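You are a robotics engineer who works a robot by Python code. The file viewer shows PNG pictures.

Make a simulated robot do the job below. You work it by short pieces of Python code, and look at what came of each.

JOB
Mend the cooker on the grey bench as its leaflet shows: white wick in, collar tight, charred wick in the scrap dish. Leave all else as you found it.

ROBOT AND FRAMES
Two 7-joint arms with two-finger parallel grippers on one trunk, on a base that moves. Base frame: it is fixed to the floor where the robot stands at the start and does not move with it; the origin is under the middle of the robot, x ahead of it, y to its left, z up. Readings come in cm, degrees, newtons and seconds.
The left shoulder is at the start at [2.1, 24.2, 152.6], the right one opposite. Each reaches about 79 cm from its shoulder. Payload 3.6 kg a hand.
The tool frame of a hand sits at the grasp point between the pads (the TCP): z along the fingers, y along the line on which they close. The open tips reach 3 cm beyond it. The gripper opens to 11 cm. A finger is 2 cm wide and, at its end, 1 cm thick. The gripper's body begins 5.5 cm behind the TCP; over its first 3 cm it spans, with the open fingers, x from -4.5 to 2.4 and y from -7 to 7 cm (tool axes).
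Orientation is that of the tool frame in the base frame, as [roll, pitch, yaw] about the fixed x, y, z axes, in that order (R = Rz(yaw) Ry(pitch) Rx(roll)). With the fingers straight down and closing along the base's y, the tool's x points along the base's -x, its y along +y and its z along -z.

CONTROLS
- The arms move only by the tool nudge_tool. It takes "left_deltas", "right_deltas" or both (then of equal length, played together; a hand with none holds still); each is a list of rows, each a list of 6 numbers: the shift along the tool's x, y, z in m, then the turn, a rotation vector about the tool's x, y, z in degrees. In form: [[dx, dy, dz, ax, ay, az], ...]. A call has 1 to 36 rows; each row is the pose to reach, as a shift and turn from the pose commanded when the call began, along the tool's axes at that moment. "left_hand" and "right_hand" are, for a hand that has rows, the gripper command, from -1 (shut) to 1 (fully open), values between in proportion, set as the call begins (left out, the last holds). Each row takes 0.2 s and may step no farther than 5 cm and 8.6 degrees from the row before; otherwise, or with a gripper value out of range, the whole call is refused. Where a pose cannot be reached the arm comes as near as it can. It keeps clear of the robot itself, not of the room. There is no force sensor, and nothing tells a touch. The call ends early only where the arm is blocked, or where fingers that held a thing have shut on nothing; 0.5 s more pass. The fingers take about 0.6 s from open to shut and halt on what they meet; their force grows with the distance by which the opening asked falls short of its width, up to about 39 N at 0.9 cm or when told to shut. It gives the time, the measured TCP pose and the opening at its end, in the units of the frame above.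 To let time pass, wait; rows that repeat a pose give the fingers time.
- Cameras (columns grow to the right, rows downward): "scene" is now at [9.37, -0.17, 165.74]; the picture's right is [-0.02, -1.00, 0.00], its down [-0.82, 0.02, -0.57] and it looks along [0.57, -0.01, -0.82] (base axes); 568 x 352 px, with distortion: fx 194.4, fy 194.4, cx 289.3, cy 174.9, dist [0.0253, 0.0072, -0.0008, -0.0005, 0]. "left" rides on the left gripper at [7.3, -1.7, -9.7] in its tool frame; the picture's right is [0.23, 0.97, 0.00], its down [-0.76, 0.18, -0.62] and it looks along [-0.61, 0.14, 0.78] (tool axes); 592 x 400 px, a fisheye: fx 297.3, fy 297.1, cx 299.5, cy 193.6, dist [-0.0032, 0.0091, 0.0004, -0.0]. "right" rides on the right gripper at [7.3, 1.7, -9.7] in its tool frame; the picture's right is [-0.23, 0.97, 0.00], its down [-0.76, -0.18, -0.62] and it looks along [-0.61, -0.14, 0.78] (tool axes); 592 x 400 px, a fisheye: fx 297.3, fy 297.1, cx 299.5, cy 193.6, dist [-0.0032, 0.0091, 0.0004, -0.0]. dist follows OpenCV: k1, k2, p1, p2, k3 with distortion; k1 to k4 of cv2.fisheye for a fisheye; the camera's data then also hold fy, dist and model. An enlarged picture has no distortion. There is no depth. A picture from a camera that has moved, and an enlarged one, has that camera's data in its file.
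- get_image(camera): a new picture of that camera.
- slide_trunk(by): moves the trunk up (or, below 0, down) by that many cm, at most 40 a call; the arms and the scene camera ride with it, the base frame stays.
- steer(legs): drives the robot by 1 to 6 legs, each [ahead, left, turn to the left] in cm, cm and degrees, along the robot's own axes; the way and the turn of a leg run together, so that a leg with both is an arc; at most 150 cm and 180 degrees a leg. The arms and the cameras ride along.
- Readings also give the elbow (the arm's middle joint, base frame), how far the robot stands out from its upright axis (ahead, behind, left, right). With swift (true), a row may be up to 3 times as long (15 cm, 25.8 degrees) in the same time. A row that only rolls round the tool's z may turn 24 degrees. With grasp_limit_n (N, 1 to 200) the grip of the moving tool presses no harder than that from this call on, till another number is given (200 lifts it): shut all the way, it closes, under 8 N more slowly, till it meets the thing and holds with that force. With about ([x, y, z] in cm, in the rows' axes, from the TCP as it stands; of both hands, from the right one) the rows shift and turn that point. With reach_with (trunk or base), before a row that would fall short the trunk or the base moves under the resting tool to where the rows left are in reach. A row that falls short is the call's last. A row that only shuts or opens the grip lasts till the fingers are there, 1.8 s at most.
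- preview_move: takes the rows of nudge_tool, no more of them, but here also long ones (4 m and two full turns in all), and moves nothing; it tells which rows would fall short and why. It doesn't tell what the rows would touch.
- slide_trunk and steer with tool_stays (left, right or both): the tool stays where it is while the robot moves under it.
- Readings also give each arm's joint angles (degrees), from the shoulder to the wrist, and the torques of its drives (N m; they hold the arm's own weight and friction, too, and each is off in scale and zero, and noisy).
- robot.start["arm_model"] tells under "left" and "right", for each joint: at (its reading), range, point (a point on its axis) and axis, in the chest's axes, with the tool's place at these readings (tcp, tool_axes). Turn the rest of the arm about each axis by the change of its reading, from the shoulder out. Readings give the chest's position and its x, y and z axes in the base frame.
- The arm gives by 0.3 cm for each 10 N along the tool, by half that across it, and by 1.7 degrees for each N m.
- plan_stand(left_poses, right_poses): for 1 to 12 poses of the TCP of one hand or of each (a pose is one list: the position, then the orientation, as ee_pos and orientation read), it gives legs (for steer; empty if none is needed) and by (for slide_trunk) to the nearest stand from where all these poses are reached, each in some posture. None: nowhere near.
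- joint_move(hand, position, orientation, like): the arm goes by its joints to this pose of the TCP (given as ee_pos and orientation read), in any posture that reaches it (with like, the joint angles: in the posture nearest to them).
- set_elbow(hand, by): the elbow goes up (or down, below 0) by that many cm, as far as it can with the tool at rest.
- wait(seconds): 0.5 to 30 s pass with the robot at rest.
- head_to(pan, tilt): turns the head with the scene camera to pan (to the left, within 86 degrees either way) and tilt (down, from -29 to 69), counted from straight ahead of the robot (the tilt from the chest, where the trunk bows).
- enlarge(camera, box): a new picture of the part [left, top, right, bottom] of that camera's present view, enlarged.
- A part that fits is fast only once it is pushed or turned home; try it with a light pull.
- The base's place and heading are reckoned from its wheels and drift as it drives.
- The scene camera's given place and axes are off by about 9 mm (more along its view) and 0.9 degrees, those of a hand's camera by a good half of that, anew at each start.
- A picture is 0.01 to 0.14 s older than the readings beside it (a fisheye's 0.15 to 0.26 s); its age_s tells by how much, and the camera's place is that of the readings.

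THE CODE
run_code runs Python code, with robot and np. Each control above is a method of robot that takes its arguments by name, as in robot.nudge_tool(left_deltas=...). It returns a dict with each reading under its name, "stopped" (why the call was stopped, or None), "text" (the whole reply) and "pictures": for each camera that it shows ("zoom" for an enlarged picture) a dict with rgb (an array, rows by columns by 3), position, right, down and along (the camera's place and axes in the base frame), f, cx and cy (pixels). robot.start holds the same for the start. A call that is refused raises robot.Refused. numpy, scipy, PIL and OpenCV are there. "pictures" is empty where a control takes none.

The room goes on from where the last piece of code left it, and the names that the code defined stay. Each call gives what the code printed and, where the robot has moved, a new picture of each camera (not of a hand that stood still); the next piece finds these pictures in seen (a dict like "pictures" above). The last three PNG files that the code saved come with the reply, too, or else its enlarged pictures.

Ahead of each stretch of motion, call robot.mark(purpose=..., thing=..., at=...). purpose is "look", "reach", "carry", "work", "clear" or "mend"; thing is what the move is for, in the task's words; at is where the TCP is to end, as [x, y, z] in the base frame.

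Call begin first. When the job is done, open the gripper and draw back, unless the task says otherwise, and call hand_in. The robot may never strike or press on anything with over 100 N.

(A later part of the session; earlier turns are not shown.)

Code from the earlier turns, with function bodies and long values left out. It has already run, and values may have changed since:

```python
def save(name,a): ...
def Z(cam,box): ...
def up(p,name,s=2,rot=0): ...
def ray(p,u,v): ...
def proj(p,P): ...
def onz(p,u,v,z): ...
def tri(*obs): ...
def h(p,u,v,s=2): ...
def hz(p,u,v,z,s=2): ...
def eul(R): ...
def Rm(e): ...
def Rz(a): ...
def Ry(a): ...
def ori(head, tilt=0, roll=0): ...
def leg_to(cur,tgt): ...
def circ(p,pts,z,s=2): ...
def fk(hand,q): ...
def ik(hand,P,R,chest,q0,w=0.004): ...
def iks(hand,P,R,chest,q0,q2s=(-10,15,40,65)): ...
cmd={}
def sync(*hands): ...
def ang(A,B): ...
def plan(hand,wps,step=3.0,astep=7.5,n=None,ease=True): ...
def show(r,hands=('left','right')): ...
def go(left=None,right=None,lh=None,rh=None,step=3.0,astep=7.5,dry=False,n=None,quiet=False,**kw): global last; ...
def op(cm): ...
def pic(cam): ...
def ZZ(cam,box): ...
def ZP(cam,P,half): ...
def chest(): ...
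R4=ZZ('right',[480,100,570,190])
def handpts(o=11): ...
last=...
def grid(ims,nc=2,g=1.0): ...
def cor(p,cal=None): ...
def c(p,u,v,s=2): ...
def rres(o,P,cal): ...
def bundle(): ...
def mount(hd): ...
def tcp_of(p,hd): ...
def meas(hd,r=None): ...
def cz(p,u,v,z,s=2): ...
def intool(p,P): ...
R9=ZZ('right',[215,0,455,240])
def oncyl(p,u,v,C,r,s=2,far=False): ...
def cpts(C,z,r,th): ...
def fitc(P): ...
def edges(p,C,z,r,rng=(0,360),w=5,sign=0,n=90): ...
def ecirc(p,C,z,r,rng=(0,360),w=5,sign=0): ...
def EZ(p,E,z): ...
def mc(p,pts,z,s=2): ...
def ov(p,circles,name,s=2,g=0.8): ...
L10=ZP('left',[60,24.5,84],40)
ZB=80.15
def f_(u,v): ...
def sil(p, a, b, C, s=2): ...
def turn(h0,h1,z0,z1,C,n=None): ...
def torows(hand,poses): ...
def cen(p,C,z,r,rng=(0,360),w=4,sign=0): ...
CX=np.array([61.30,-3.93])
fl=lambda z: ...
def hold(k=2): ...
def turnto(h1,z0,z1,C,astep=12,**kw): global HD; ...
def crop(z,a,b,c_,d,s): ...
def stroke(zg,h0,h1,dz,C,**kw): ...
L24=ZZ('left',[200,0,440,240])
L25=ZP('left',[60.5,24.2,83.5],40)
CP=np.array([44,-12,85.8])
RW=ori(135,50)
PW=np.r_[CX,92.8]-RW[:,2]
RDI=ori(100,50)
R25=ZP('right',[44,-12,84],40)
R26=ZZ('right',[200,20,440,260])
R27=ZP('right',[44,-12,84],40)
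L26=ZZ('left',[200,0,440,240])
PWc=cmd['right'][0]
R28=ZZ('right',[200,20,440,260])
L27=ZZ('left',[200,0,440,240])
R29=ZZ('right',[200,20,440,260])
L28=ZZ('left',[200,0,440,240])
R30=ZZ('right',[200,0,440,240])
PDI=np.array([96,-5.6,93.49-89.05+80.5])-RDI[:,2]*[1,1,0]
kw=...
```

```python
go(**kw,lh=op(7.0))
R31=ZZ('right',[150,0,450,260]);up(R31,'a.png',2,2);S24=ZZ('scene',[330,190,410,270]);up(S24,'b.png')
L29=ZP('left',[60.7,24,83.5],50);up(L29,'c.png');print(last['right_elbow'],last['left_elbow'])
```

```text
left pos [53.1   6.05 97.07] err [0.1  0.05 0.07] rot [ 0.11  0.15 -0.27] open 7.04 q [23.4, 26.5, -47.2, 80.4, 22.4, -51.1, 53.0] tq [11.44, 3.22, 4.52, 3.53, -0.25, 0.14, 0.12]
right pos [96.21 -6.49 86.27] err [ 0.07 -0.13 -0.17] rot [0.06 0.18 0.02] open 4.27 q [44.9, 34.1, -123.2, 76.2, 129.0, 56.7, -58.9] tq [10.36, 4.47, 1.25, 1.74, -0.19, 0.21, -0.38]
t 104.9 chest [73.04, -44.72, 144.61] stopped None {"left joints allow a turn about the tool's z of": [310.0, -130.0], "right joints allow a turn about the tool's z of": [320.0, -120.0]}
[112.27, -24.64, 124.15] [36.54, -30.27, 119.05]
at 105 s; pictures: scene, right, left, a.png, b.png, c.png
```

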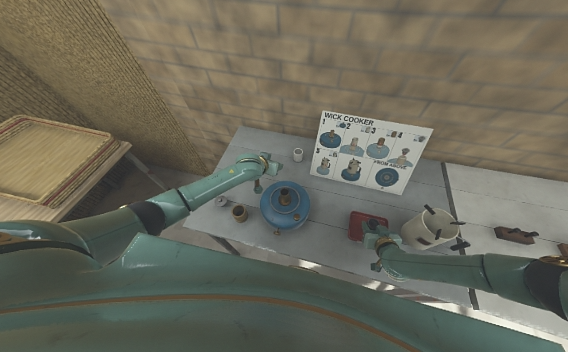

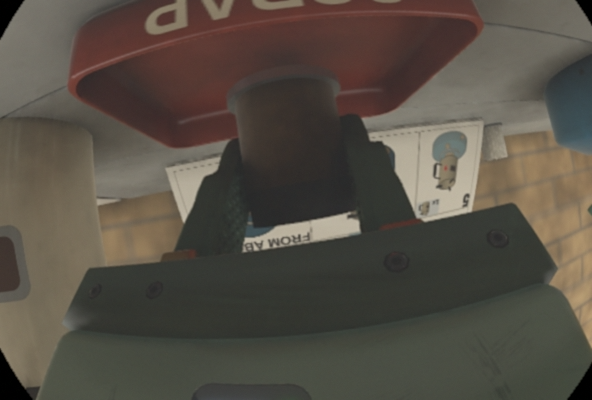

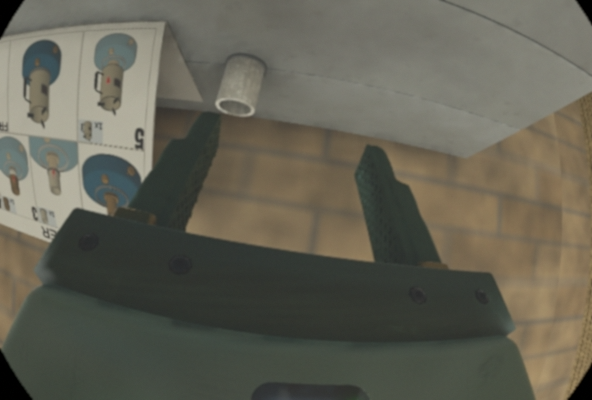

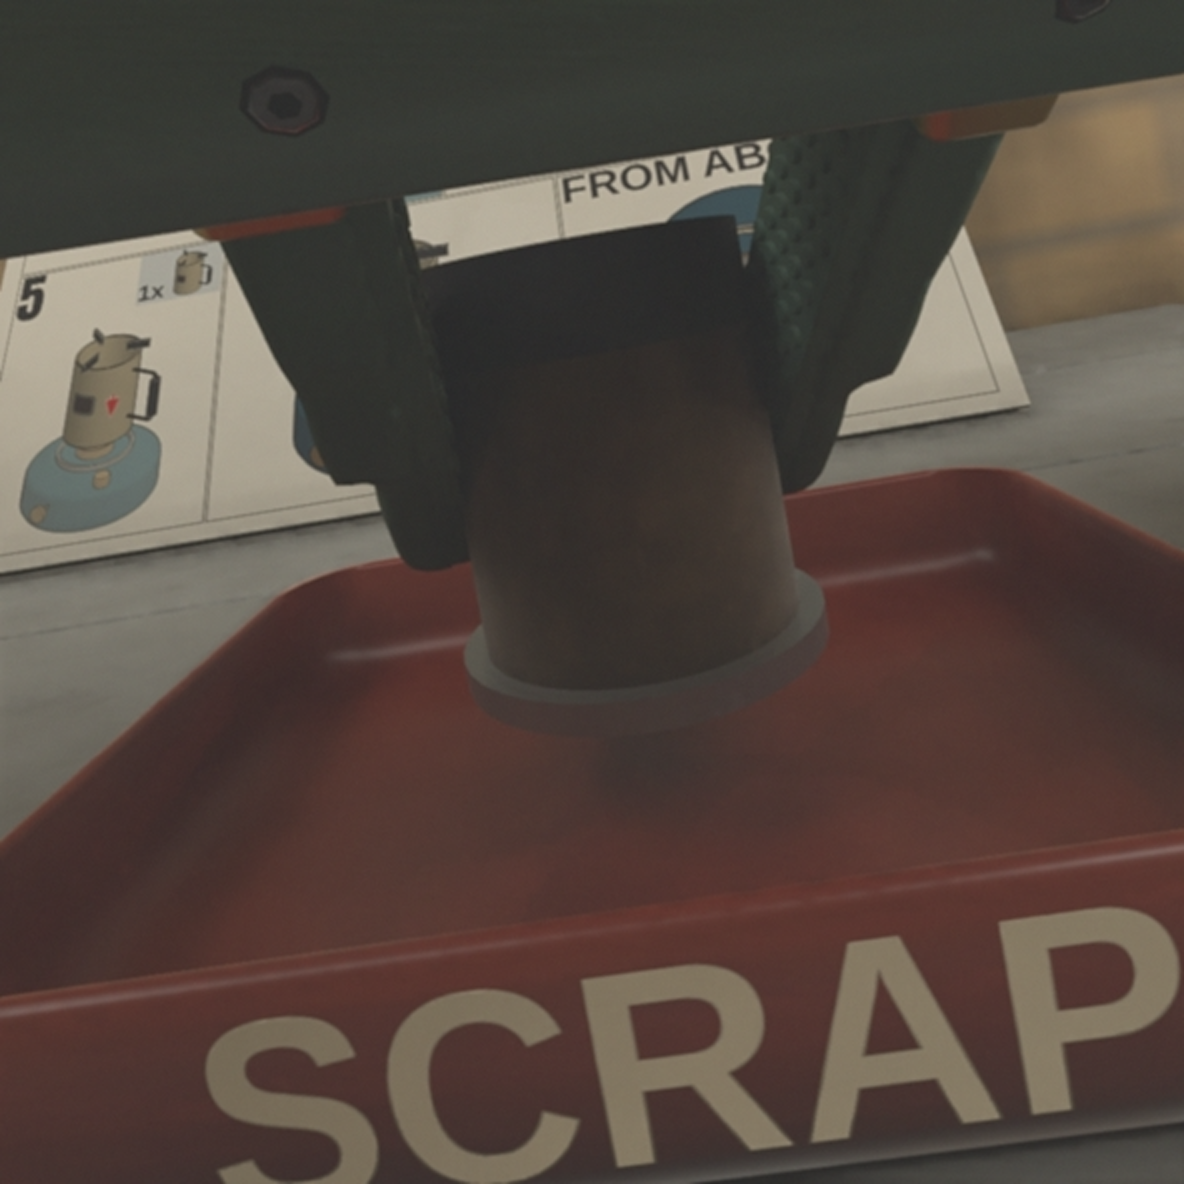

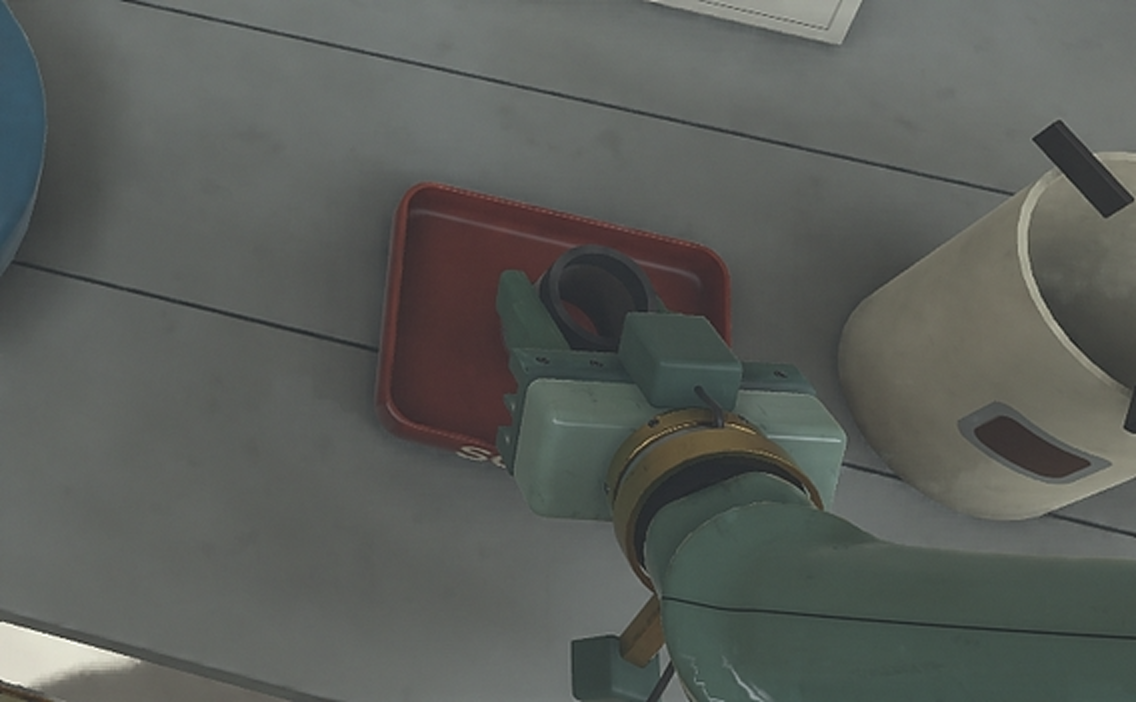

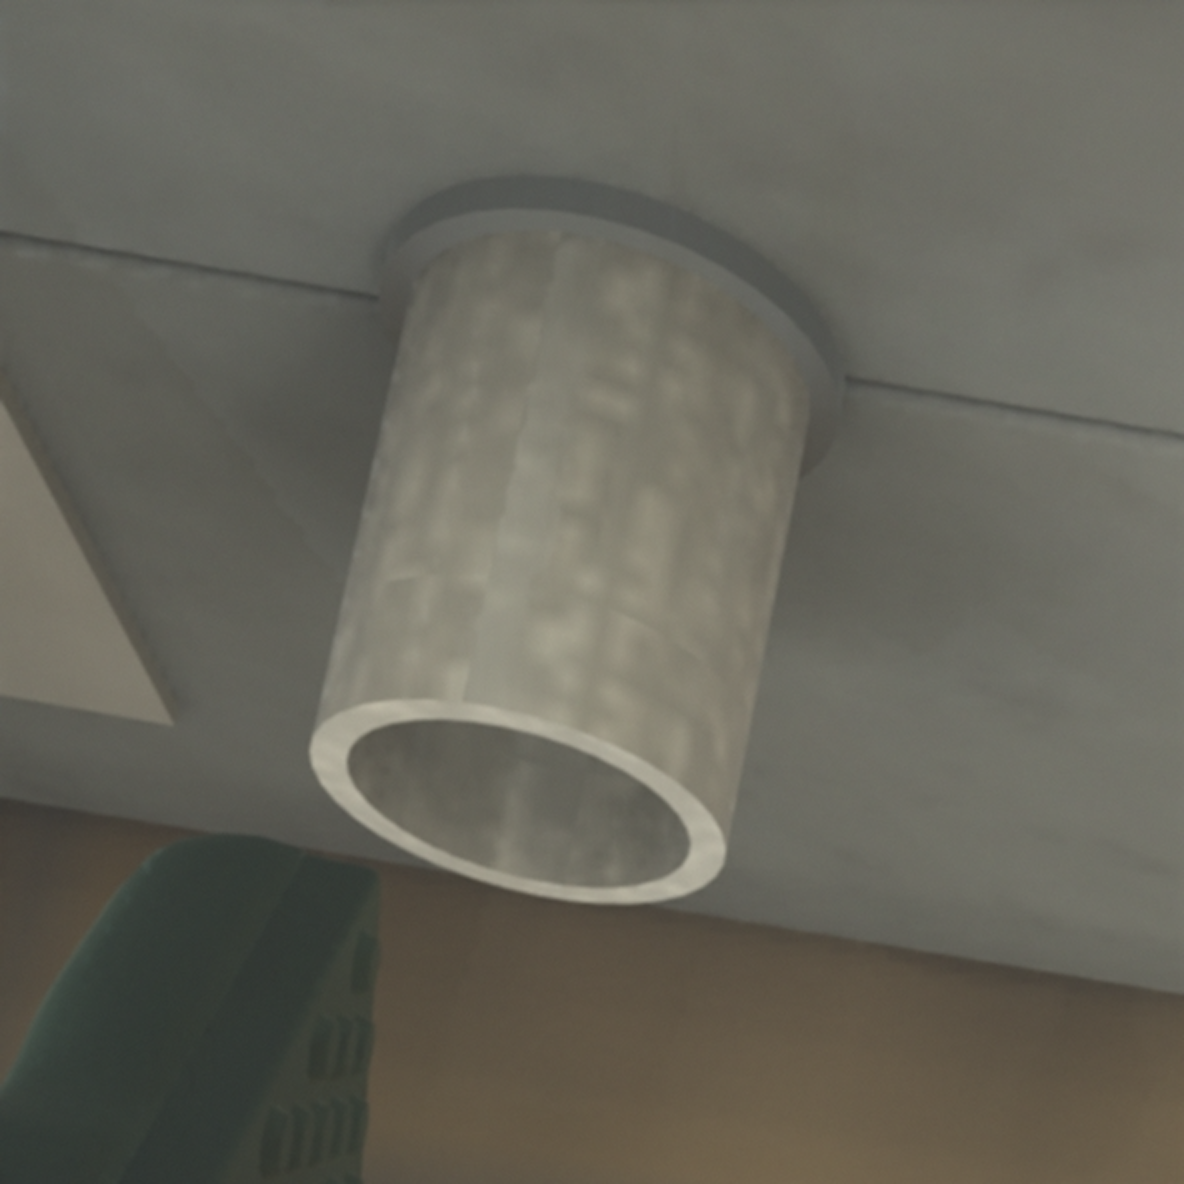

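```python
go(right=[(PDI+[0,0,0.05],RDI,.5)])
R32=ZZ('right',[150,0,450,260])
robot.mark(purpose='clear',thing='charred wick',at=[84,-4,97])
go(right=[(cmd['right'][0],None)],rh=op(6.8),n=1)
R33=ZZ('right',[150,0,450,260])
save('a.png',grid([fl(R32),fl(R33)],g=.7))
for z in (85.9,86.1,86.3):
    f=mc(L29,[(348,760),(385,726),(450,719),(560,742),(660,797),(691,845),(660,879),(595,887),(480,864),(385,810)],z);print(z,ecirc(L29,f[:2],z,f[2],sign=1)[0])
print(mc(L29,[(378,280),(420,205),(540,177),(680,208),(790,280),(846,385)],ZB))
pl=dict(pic('left'),cam='left');print(cz(pl,163,21,ZB+.2,1),cz(L29,173,724,ZB+.3))
kw=dict(right=[(PDI+[0.3,-2,7],RDI,2.5),([91,-7,96],ori(108,50)),([84,-4,97],ori(122,50))]);go(**kw,dry=True)
```

```text
right pos [96.15 -6.34 85.  ] err [0.02 0.02 0.01] rot [0.07 0.13 0.05] open 4.27 q [43.0, 32.0, -122.6, 71.5, 127.9, 55.0, -56.2] tq [9.43, 3.51, 1.43, 0.86, -0.29, 0.11, -0.26]
t 106.2 chest [73.04, -44.72, 144.61] stopped None {"right joints allow a turn about the tool's z of": [320.0, -120.0]}
right pos [96.14 -6.31 84.96] err [ 0.01  0.05 -0.03] rot [0.04 0.15 0.05] open 6.77 q [43.0, 31.9, -122.6, 71.3, 127.9, 54.9, -56.1] tq [9.64, 4.18, 1.02, 1.24, -0.23, 0.18, -0.35]
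t 106.7 chest [73.05, -44.73, 144.61] stopped None {"right joints allow a turn about the tool's z of": [320.0, -120.0]}
85.9 [61.18 24.45  1.9   0.02]
86.1 [61.06 24.    1.87  0.02]
86.3 [60.93 23.56  1.84  0.02]
[61.16 24.38  2.64  0.03]
[68.95 16.06 80.35] [69.7  35.57 80.45]
9 every row is in reach
at 107 s; pictures: scene, right, a.png
```

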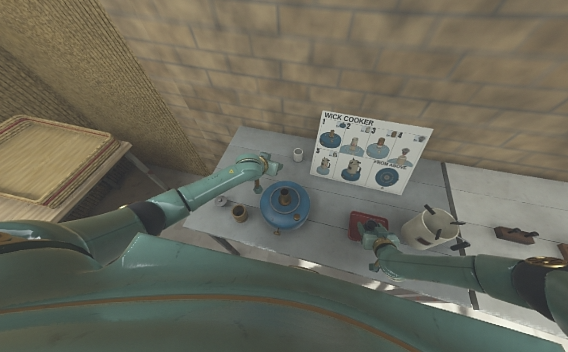

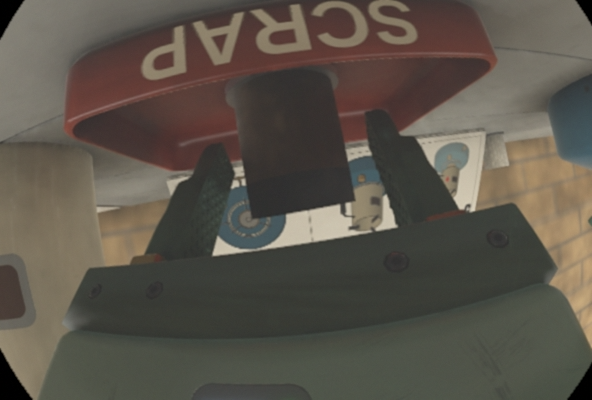

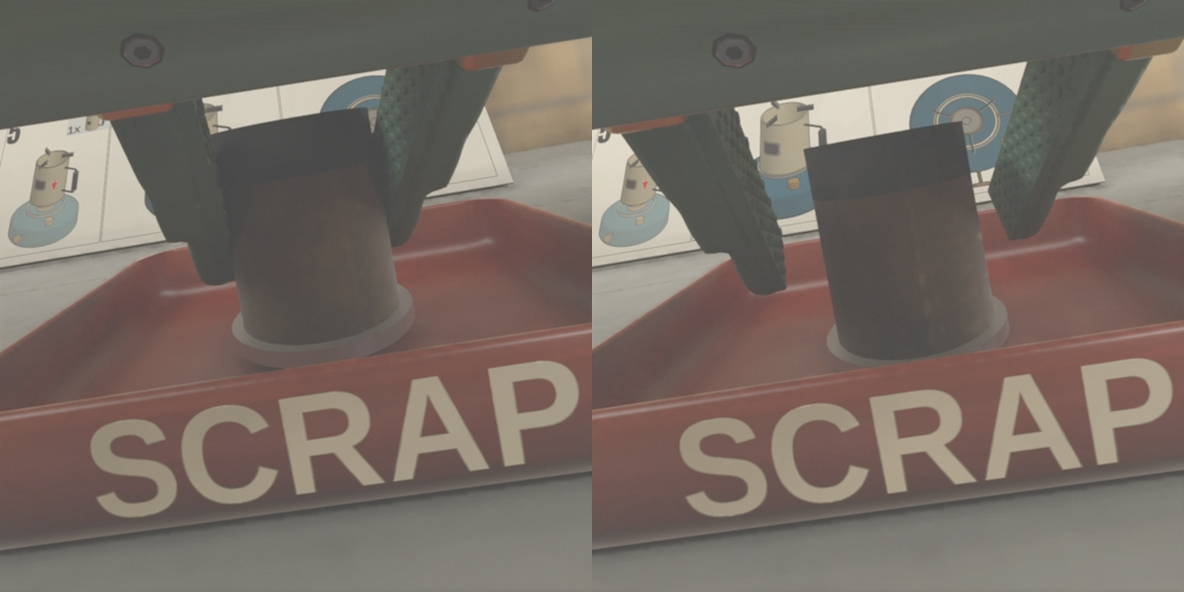

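```python
go(**kw)
RL=ori(82,40);WW=np.array([61.1,24.2]);PL=np.r_[WW,83.95]-RL[:,2]
go(left=[(PL,RL)],dry=True)
robot.mark(purpose='reach',thing='white wick',at=list(PL))
last=robot.slide_trunk(by=-23,tool_stays='both');show(last);print(last['left_elbow'],last['right_elbow'],last['chest axes'])
go(left=[(PL-7*RL[:,2],RL),(PL,RL)],dry=True)
```

```text
right pos [84.28 -4.12 96.99] err [ 0.28 -0.12 -0.01] rot [-0.03 -0.17 -0.43] open 6.77 q [60.0, 34.3, -122.2, 97.0, 144.6, 48.6, -84.2] tq [11.85, 2.57, 3.58, 2.7, -0.38, -0.18, -0.25]
t 109.0 chest [73.05, -44.73, 144.58] stopped None {"right joints allow a turn about the tool's z of": [300.0, -110.0]}
9 left hand would fall short: row 5, 6, 7, 8, 9 (row 5: the arm is stretched; short by 1.8 cm and 0.0 degrees; the last pose is in reach with the trunk moved by -25.0 cm; with reach_with the robot looks for a place from which the rows are in reach)
left pos [53.06  6.03 97.06] err [0.06 0.03 0.06] rot [ 0.09  0.12 -0.22] open 7.04 q [36.0, 35.6, -35.5, 121.7, 55.5, -102.4, 69.9] tq [11.34, 4.37, 5.38, 3.23, -0.38, 0.04, 0.19]
right pos [84.15 -3.95 96.97] err [ 0.15  0.05 -0.03] rot [ 0.13  0.02 -0.31] open 6.77 q [117.3, 34.6, -145.0, 140.5, 163.8, 66.0, -81.9] tq [10.81, -0.13, 2.87, 0.58, -0.42, -0.08, -0.35]
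t 113.0 chest [72.98, -40.79, 121.77] stopped None {}
[31.68, -24.66, 99.56] [113.14, -12.83, 128.57] [[-0.0129, 0.9925, -0.1219], [-0.9999, -0.013, -0.0001], [-0.0016, 0.1219, 0.9925]]
9 every row is in reach
at 113 s; pictures: scene, right
```

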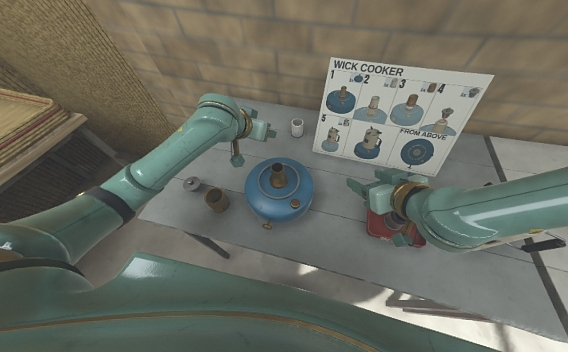

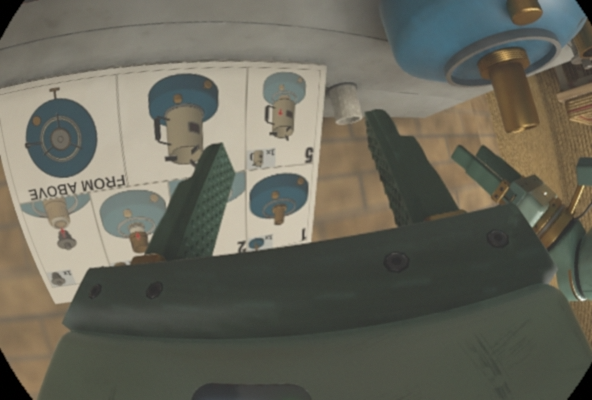

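```python
go(left=[([56,14,94],None),(PL-6*RL[:,2],RL,2.5)]);print(last['left_elbow'])
L30=ZP('left',[61.1,24.2,83.2],65);up(L30,'a.png');R34=ZP('right',[61.1,24.2,84],35);up(R34,'b.png');R35=ZP('right',[61.3,-3.9,94],60);up(R35,'c.png')
```

```text
left pos [60.52 19.83 89.39] err [0.05 0.09 0.07] rot [0.12 0.13 0.05] open 7.04 q [51.1, 13.6, -44.6, 75.1, 40.2, -77.5, 53.1] tq [16.94, 0.16, 4.62, 3.75, -0.24, 0.08, 0.12]
t 115.1 chest [72.99, -40.8, 121.76] stopped None {"left joints allow a turn about the tool's z of": [280.0, -150.0]}
[43.34, -16.27, 100.89]
at 115 s; pictures: scene, left, a.png, b.png, c.png
```

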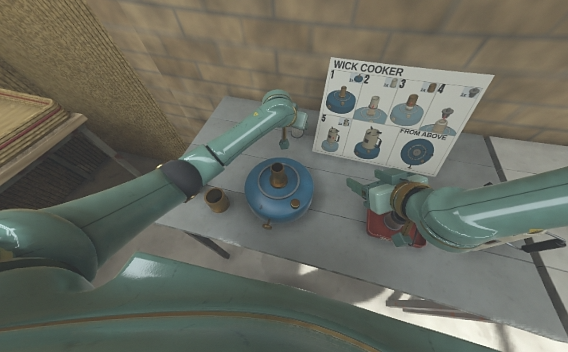

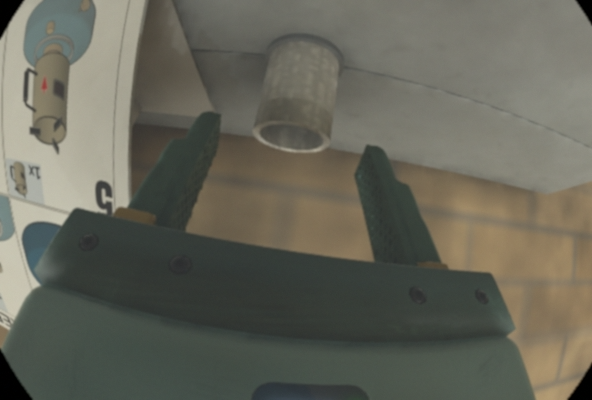

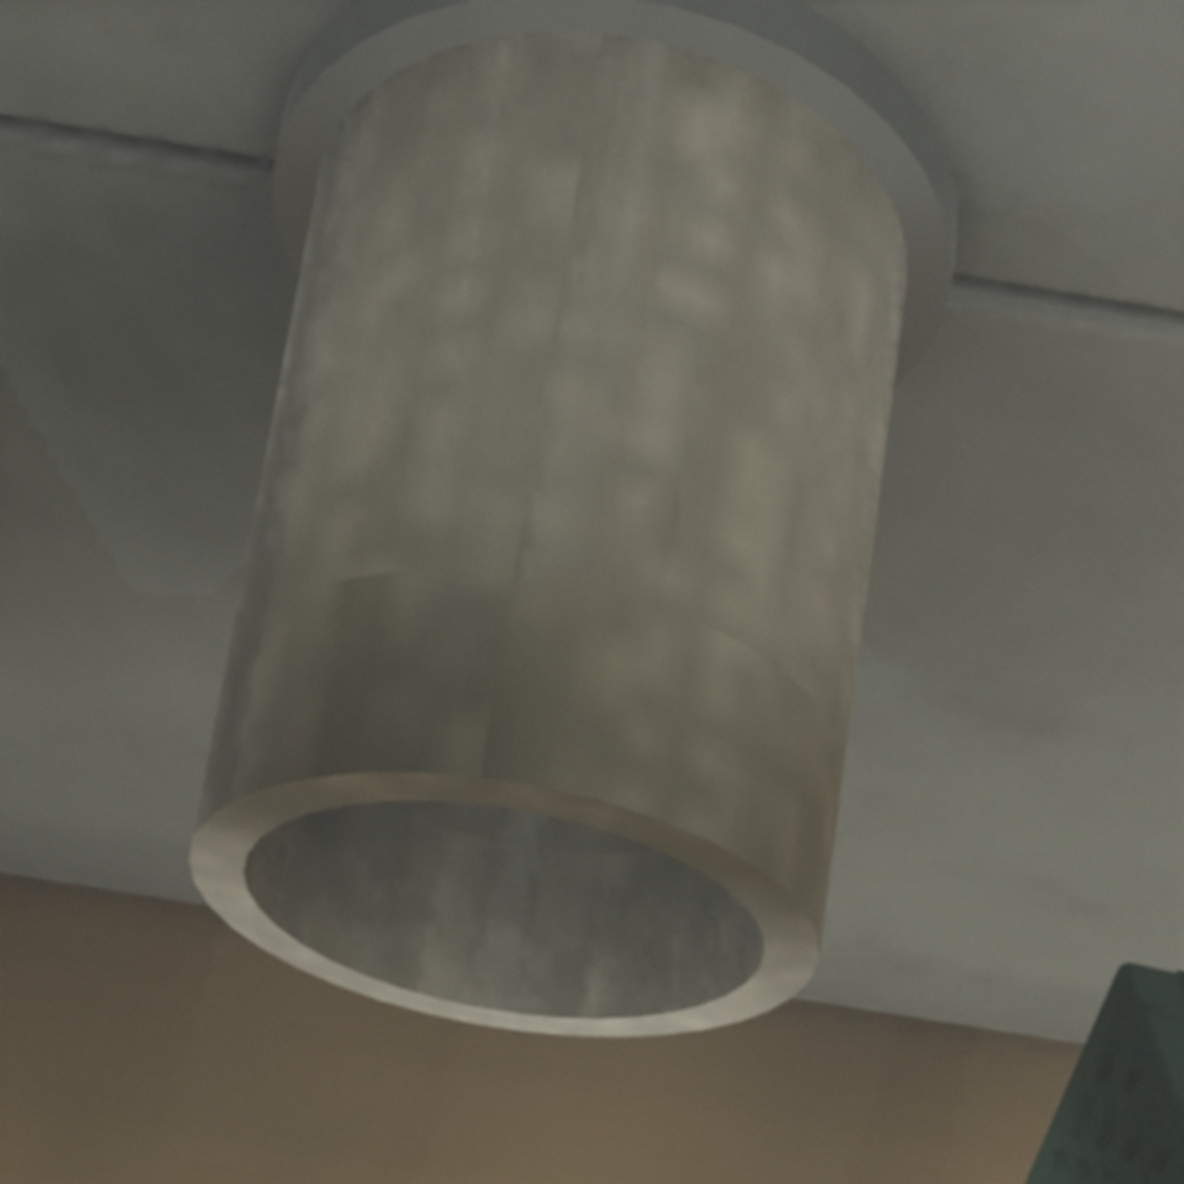

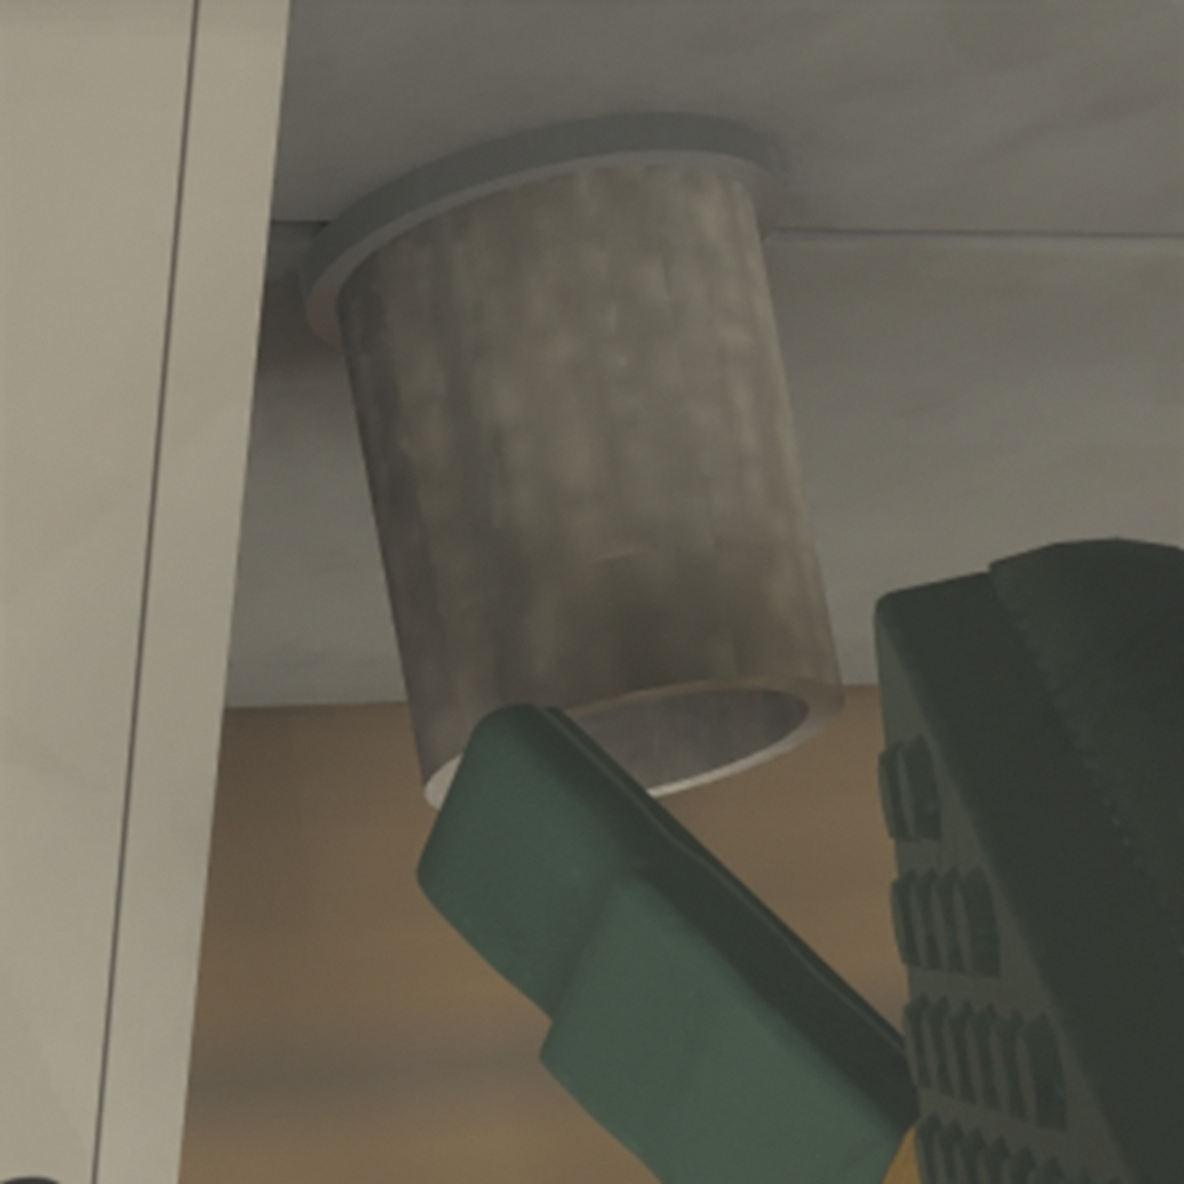

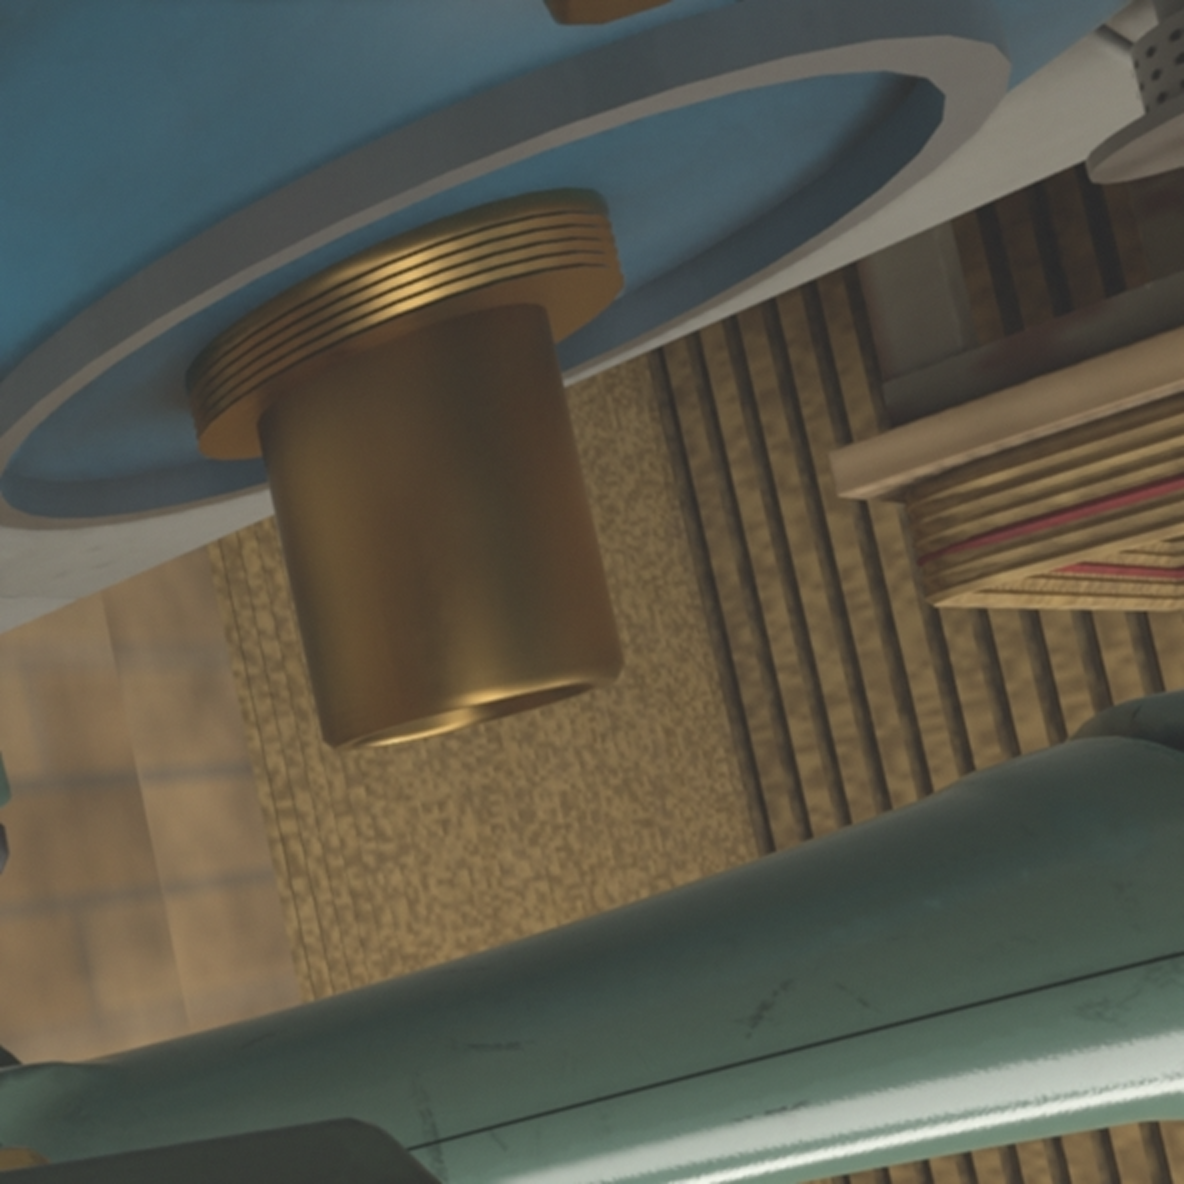

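```python
def silline(p,a,b,s=2):
    ds=[]
    for u,v in (a,b):
        o,d=ray(*c(p,u,v,s));ds.append(d[:2]/np.linalg.norm(d[:2]))
    m=ds[0]+ds[1];m/=np.linalg.norm(m);return o[:2],m,np.sqrt(1-(ds[0]@m)**2)
def inter(*ls):
    A=np.zeros((2,2));b=np.zeros(2)
    for o,m,s in ls: M=np.eye(2)-np.outer(m,m);A+=M;b+=M@o
    P=np.linalg.solve(A,b);return P,np.array([np.linalg.norm(P-o)*s for o,m,s in ls])
l1=silline(L30,(255,510),(877,510));l2=silline(R34,(377,530),(803,470))
print(inter(l1,l2))
for z in (85.9,86.0,86.1):
    f=mc(L30,[(245,872),(290,820),(410,800),(560,816),(700,870),(763,945),(720,1000),(590,1018),(430,994),(300,940)],z);print(z,ecirc(L30,f[:2],z,f[2],sign=1)[0])
print('tube',sil(R35,(292,600),(587,510),CX))
WW=inter(l1,l2)[0];PL=np.r_[WW,83.95]-RL[:,2]-[.05,.08,.05];print(PL)
if np.linalg.norm(WW-[61.1,24.2])<0.6:
    go(left=[(PL,RL,1.6)]);print(last['left_elbow'])
    L31=ZZ('left',[180,20,420,260]);up(L31,'a.png');R36=ZP('right',[61.1,24.2,84],35);up(R36,'b.png')
```

```text
(array([60.95, 23.89]), array([2.21, 2.23]))
85.9 [60.95 23.9   1.85  0.01]
86.0 [60.94 23.65  1.82  0.01]
86.1 [60.93 23.4   1.79  0.01]
tube (array([0.06, 0.14]), np.float64(1.7713216729069918))
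[60.81 23.17 84.67]
left pos [60.91 23.27 84.54] err [ 0.1   0.1  -0.13] rot [ 0.09  0.04 -0.1 ] open 7.04 q [55.3, 7.7, -47.3, 54.0, 35.9, -60.5, 44.6] tq [17.51, 0.17, 4.01, 4.66, -0.18, 0.17, 0.2]
t 116.6 chest [72.99, -40.79, 121.76] stopped None {"left joints allow a turn about the tool's z of": [250.0, -170.0]}
[46.34, -14.62, 102.45]
at 117 s; pictures: scene, left, a.png, b.png
```

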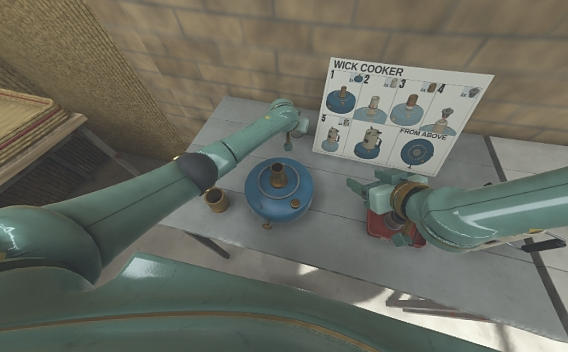

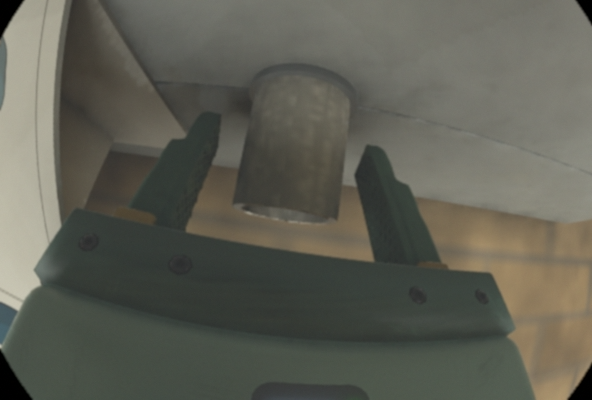

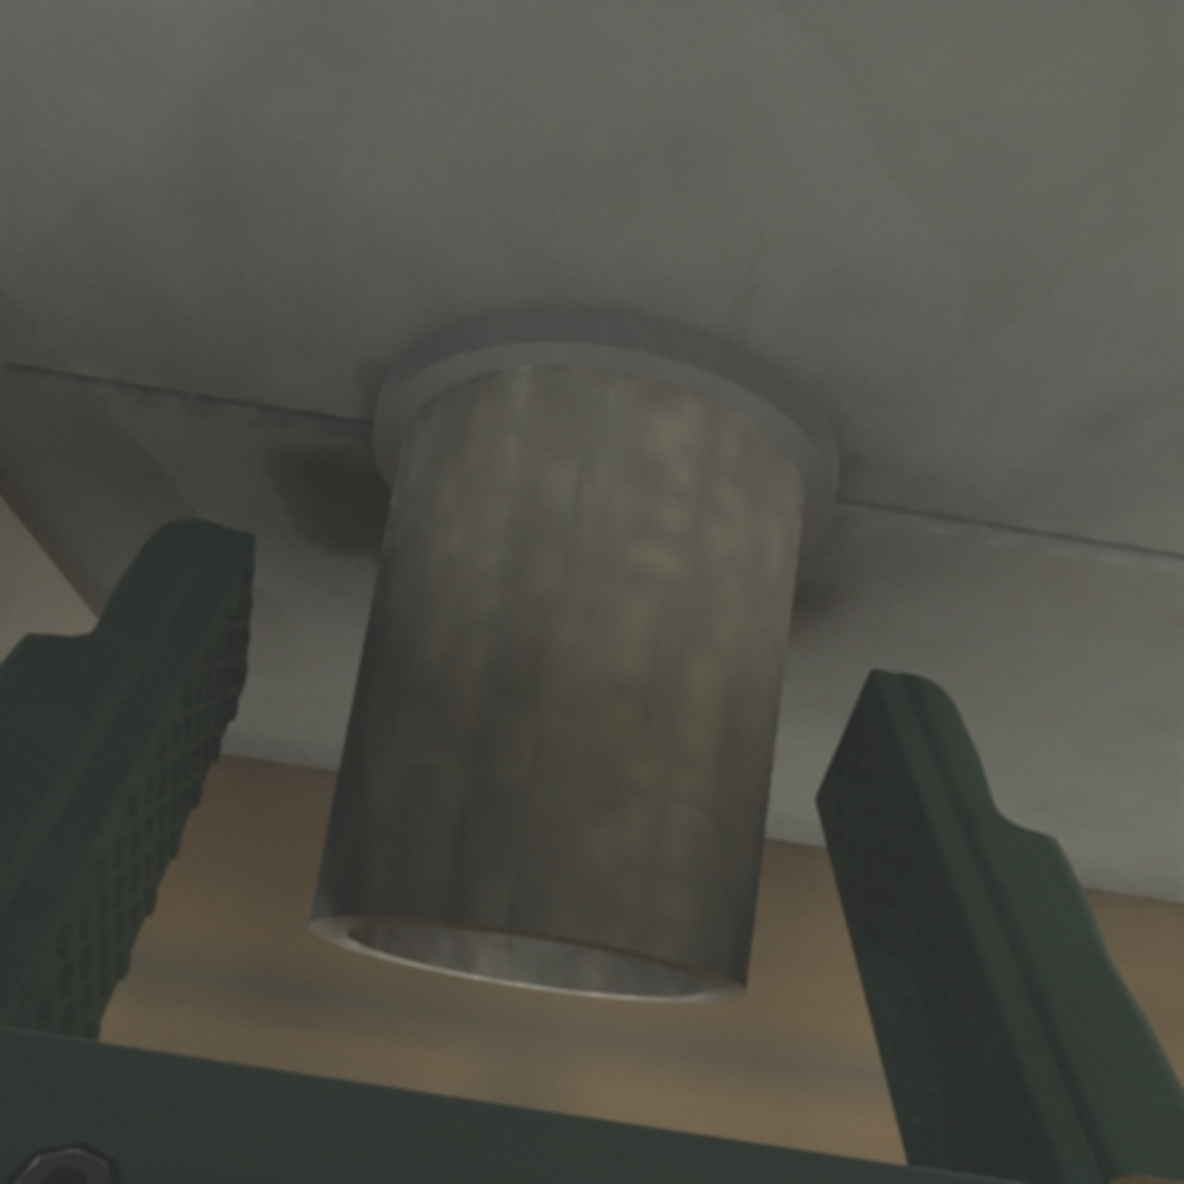

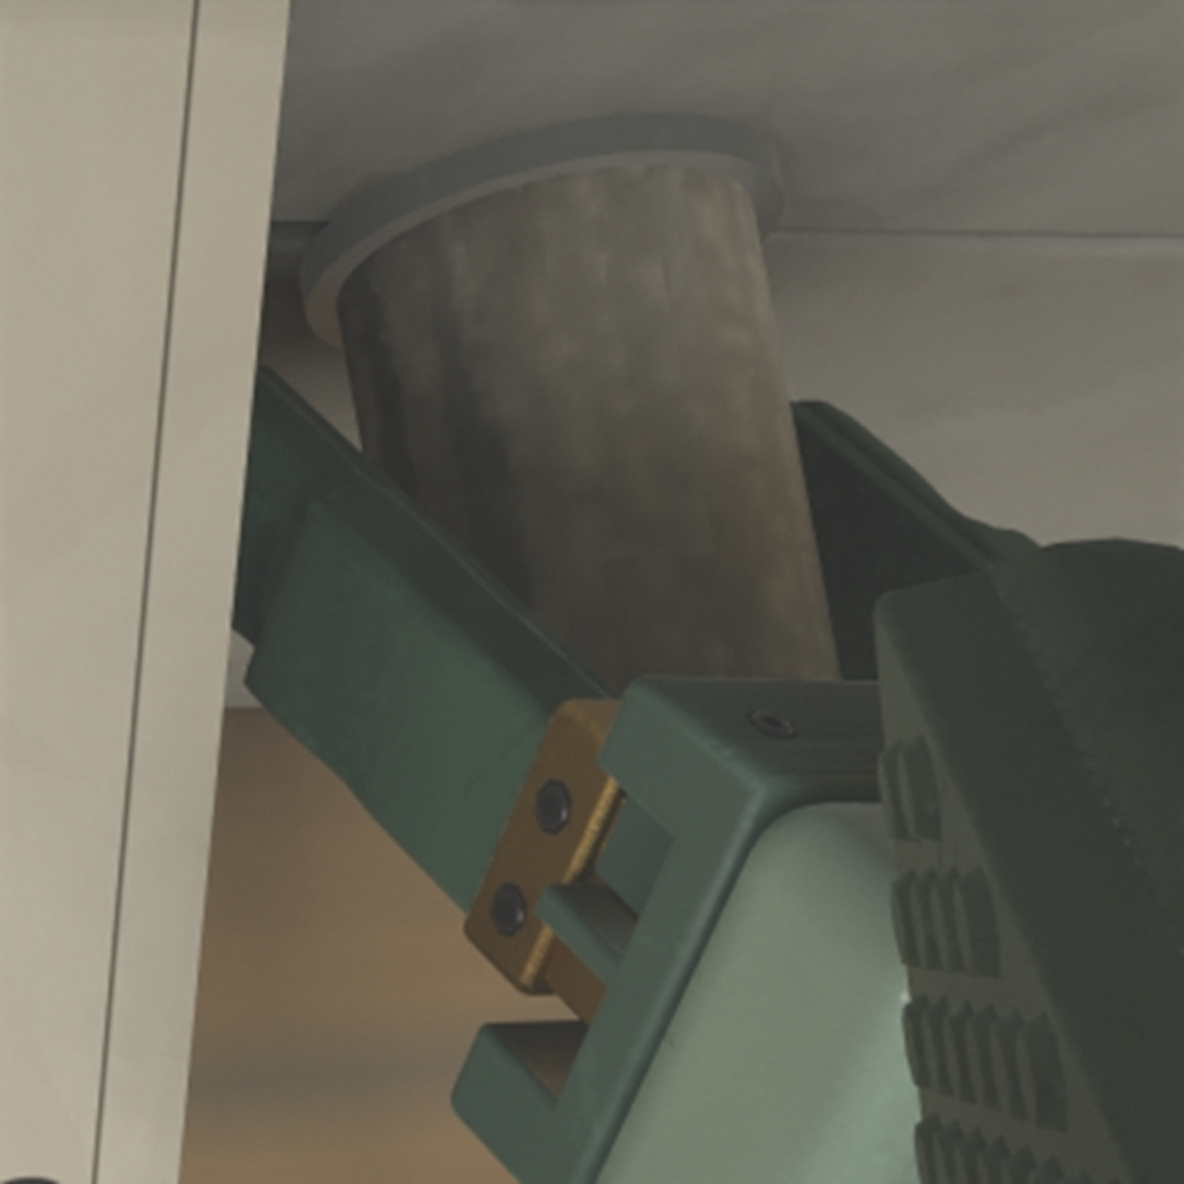

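```python
print(sil(L31,(351,700),(780,720),WW),intool(L31,np.r_[WW,83.9]))
go(left=[(PL,None)],lh=-1,n=1)
L32=ZZ('left',[180,20,420,260]);WG=meas('left')
PIN=np.r_[CX+(WG[0][:2]-WW),WG[0][2]-ZB+89.05];print(PIN)
robot.mark(purpose='carry',thing='white wick',at=list(PIN))
kw=dict(left=[(PL+[0,0,3],None,2),(PL+[0,-3,12],None),([61,14,101.5],None),([61,8,103],None)]);go(**kw,dry=True);go(**kw)
L33=ZZ('left',[180,20,420,260])
last=robot.slide_trunk(by=22.5,tool_stays='both');show(last);print(last['left_elbow'],last['right_elbow'])
save('a.png',grid([L31['rgb'],L32['rgb'],L33['rgb']],g=.75))
go(left=[(PIN+[0,1,9.3],RL),(PIN+[0,0,7],RL,1.5),(PIN,RL,1)],dry=True)
```

```text
(array([-0.01,  0.  ]), np.float64(2.229090467887926)) [-0.06  0.04  0.89]
left pos [61.06 23.21 84.56] err [ 0.25  0.04 -0.11] rot [0.03 0.14 0.04] open 4.35 q [55.5, 7.6, -47.3, 53.7, 36.0, -60.5, 44.5] tq [18.41, -0.74, 3.94, 4.22, -0.17, 0.18, 0.2]
t 117.6 chest [72.99, -40.78, 121.76] stopped None {"left joints allow a turn about the tool's z of": [250.0, -170.0]}
[61.41 -4.61 93.46]
11 every row is in reach
left pos [ 61.23   8.13 102.82] err [ 0.23  0.13 -0.18] rot [-0.    0.19  0.01] open 4.35 q [47.6, 17.1, -37.2, 115.5, 63.8, -126.8, 81.2] tq [14.49, 0.02, 4.69, 2.56, -0.16, -0.14, 0.16]
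t 120.3 chest [72.96, -40.75, 121.56] stopped None {"left joints allow a turn about the tool's z of": [270.0, -120.0]}
left pos [ 61.26   8.1  102.8 ] err [ 0.26  0.1  -0.2 ] rot [ 0.    0.22 -0.03] open 4.35 q [32.7, 19.3, -52.7, 83.7, 28.9, -69.8, 62.8] tq [13.4, 1.26, 4.99, 4.1, -0.21, -0.04, 0.21]
right pos [84.13 -4.02 96.71] err [ 0.13 -0.02 -0.29] rot [ 0.03  0.04 -0.22] open 6.77 q [73.4, 24.1, -143.5, 97.6, 140.4, 56.6, -64.9] tq [13.33, 1.94, 2.11, 1.14, -0.27, 0.21, -0.35]
t 124.1 chest [73.12, -44.73, 144.13] stopped None {}
[40.38, -25.91, 119.43] [108.18, -15.26, 133.01]
14 every row is in reach
at 124 s; pictures: scene, left, a.png
```

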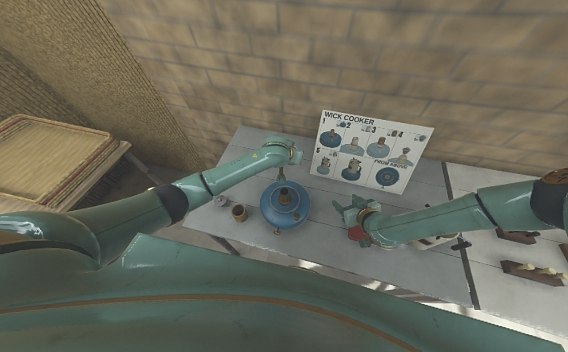

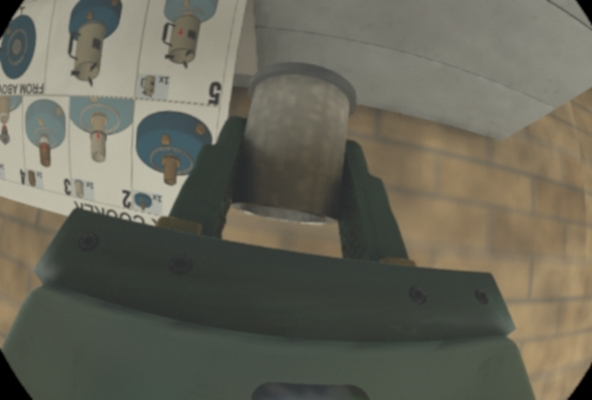

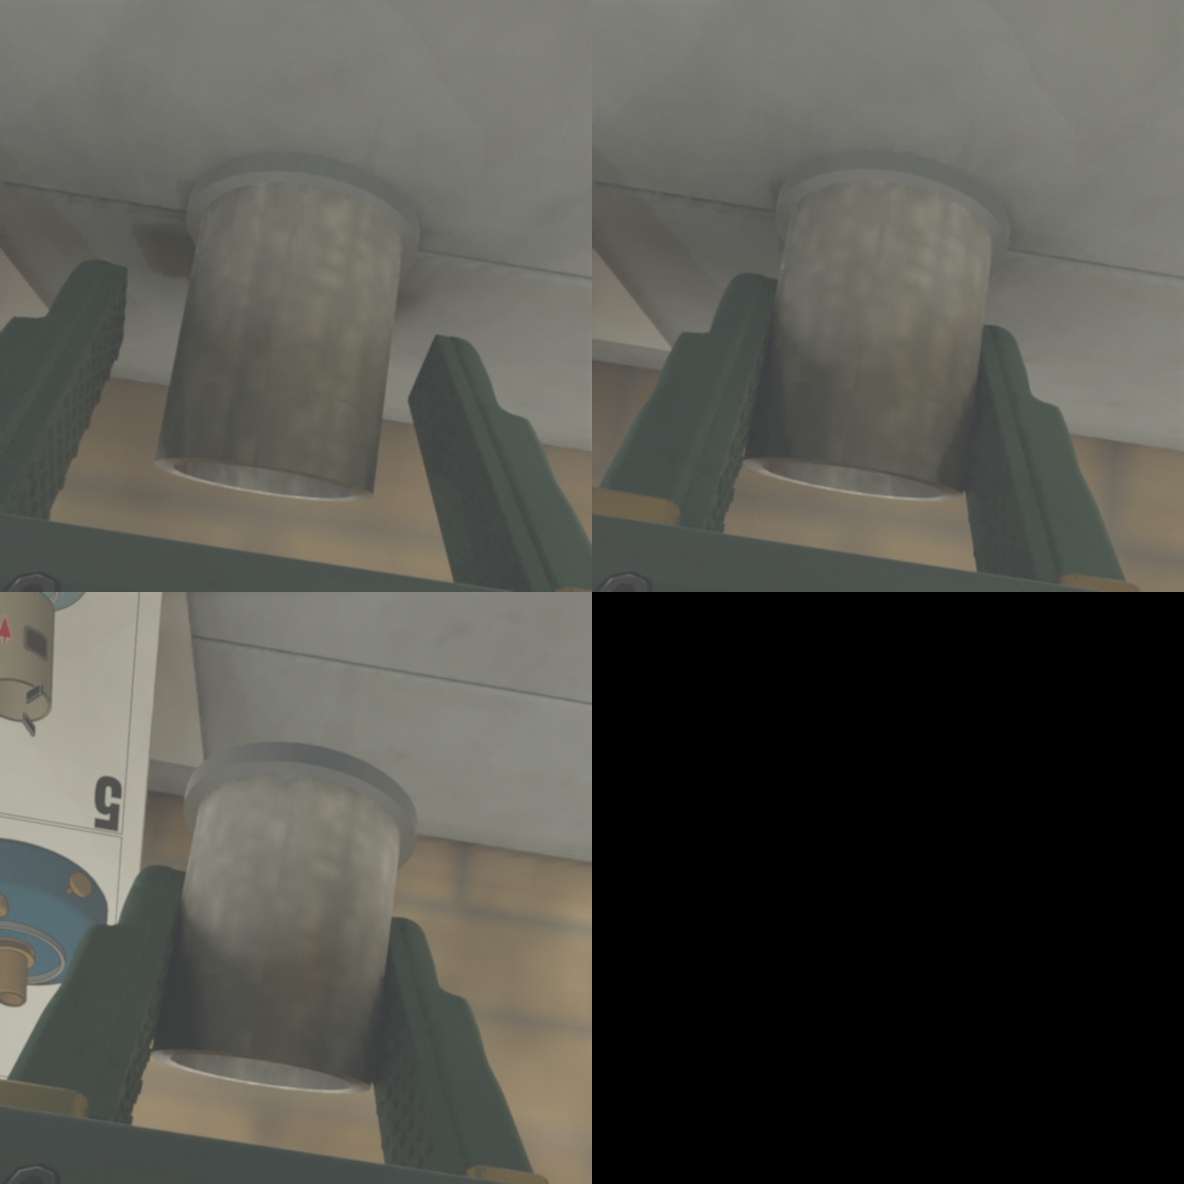

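```python
PIN=np.array([61.07,-4.58,100.5])
go(left=[(PIN+[0,2,2],RL),(PIN,RL,1.2)])
L34=ZZ('left',[215,0,395,180]);R37=ZP('right',[61.3,-3.9,95.5],55);S25=ZP('scene',[61.3,-3.9,97],22)
up(L34,'a.png');up(R37,'b.png');up(S25,'c.png')
```

```text
left pos [ 61.12  -4.38 100.36] err [ 0.05  0.2  -0.14] rot [ 0.07  0.18 -0.04] open 4.35 q [15.1, 26.8, -53.9, 105.9, 18.2, -77.3, 74.1] tq [8.47, 2.05, 3.9, 4.86, -0.38, -0.14, 0.17]
t 125.9 chest [73.18, -44.88, 143.95] stopped None {"left joints allow a turn about the tool's z of": [320.0, -110.0]}
at 126 s; pictures: scene, left, a.png, b.png, c.png
```

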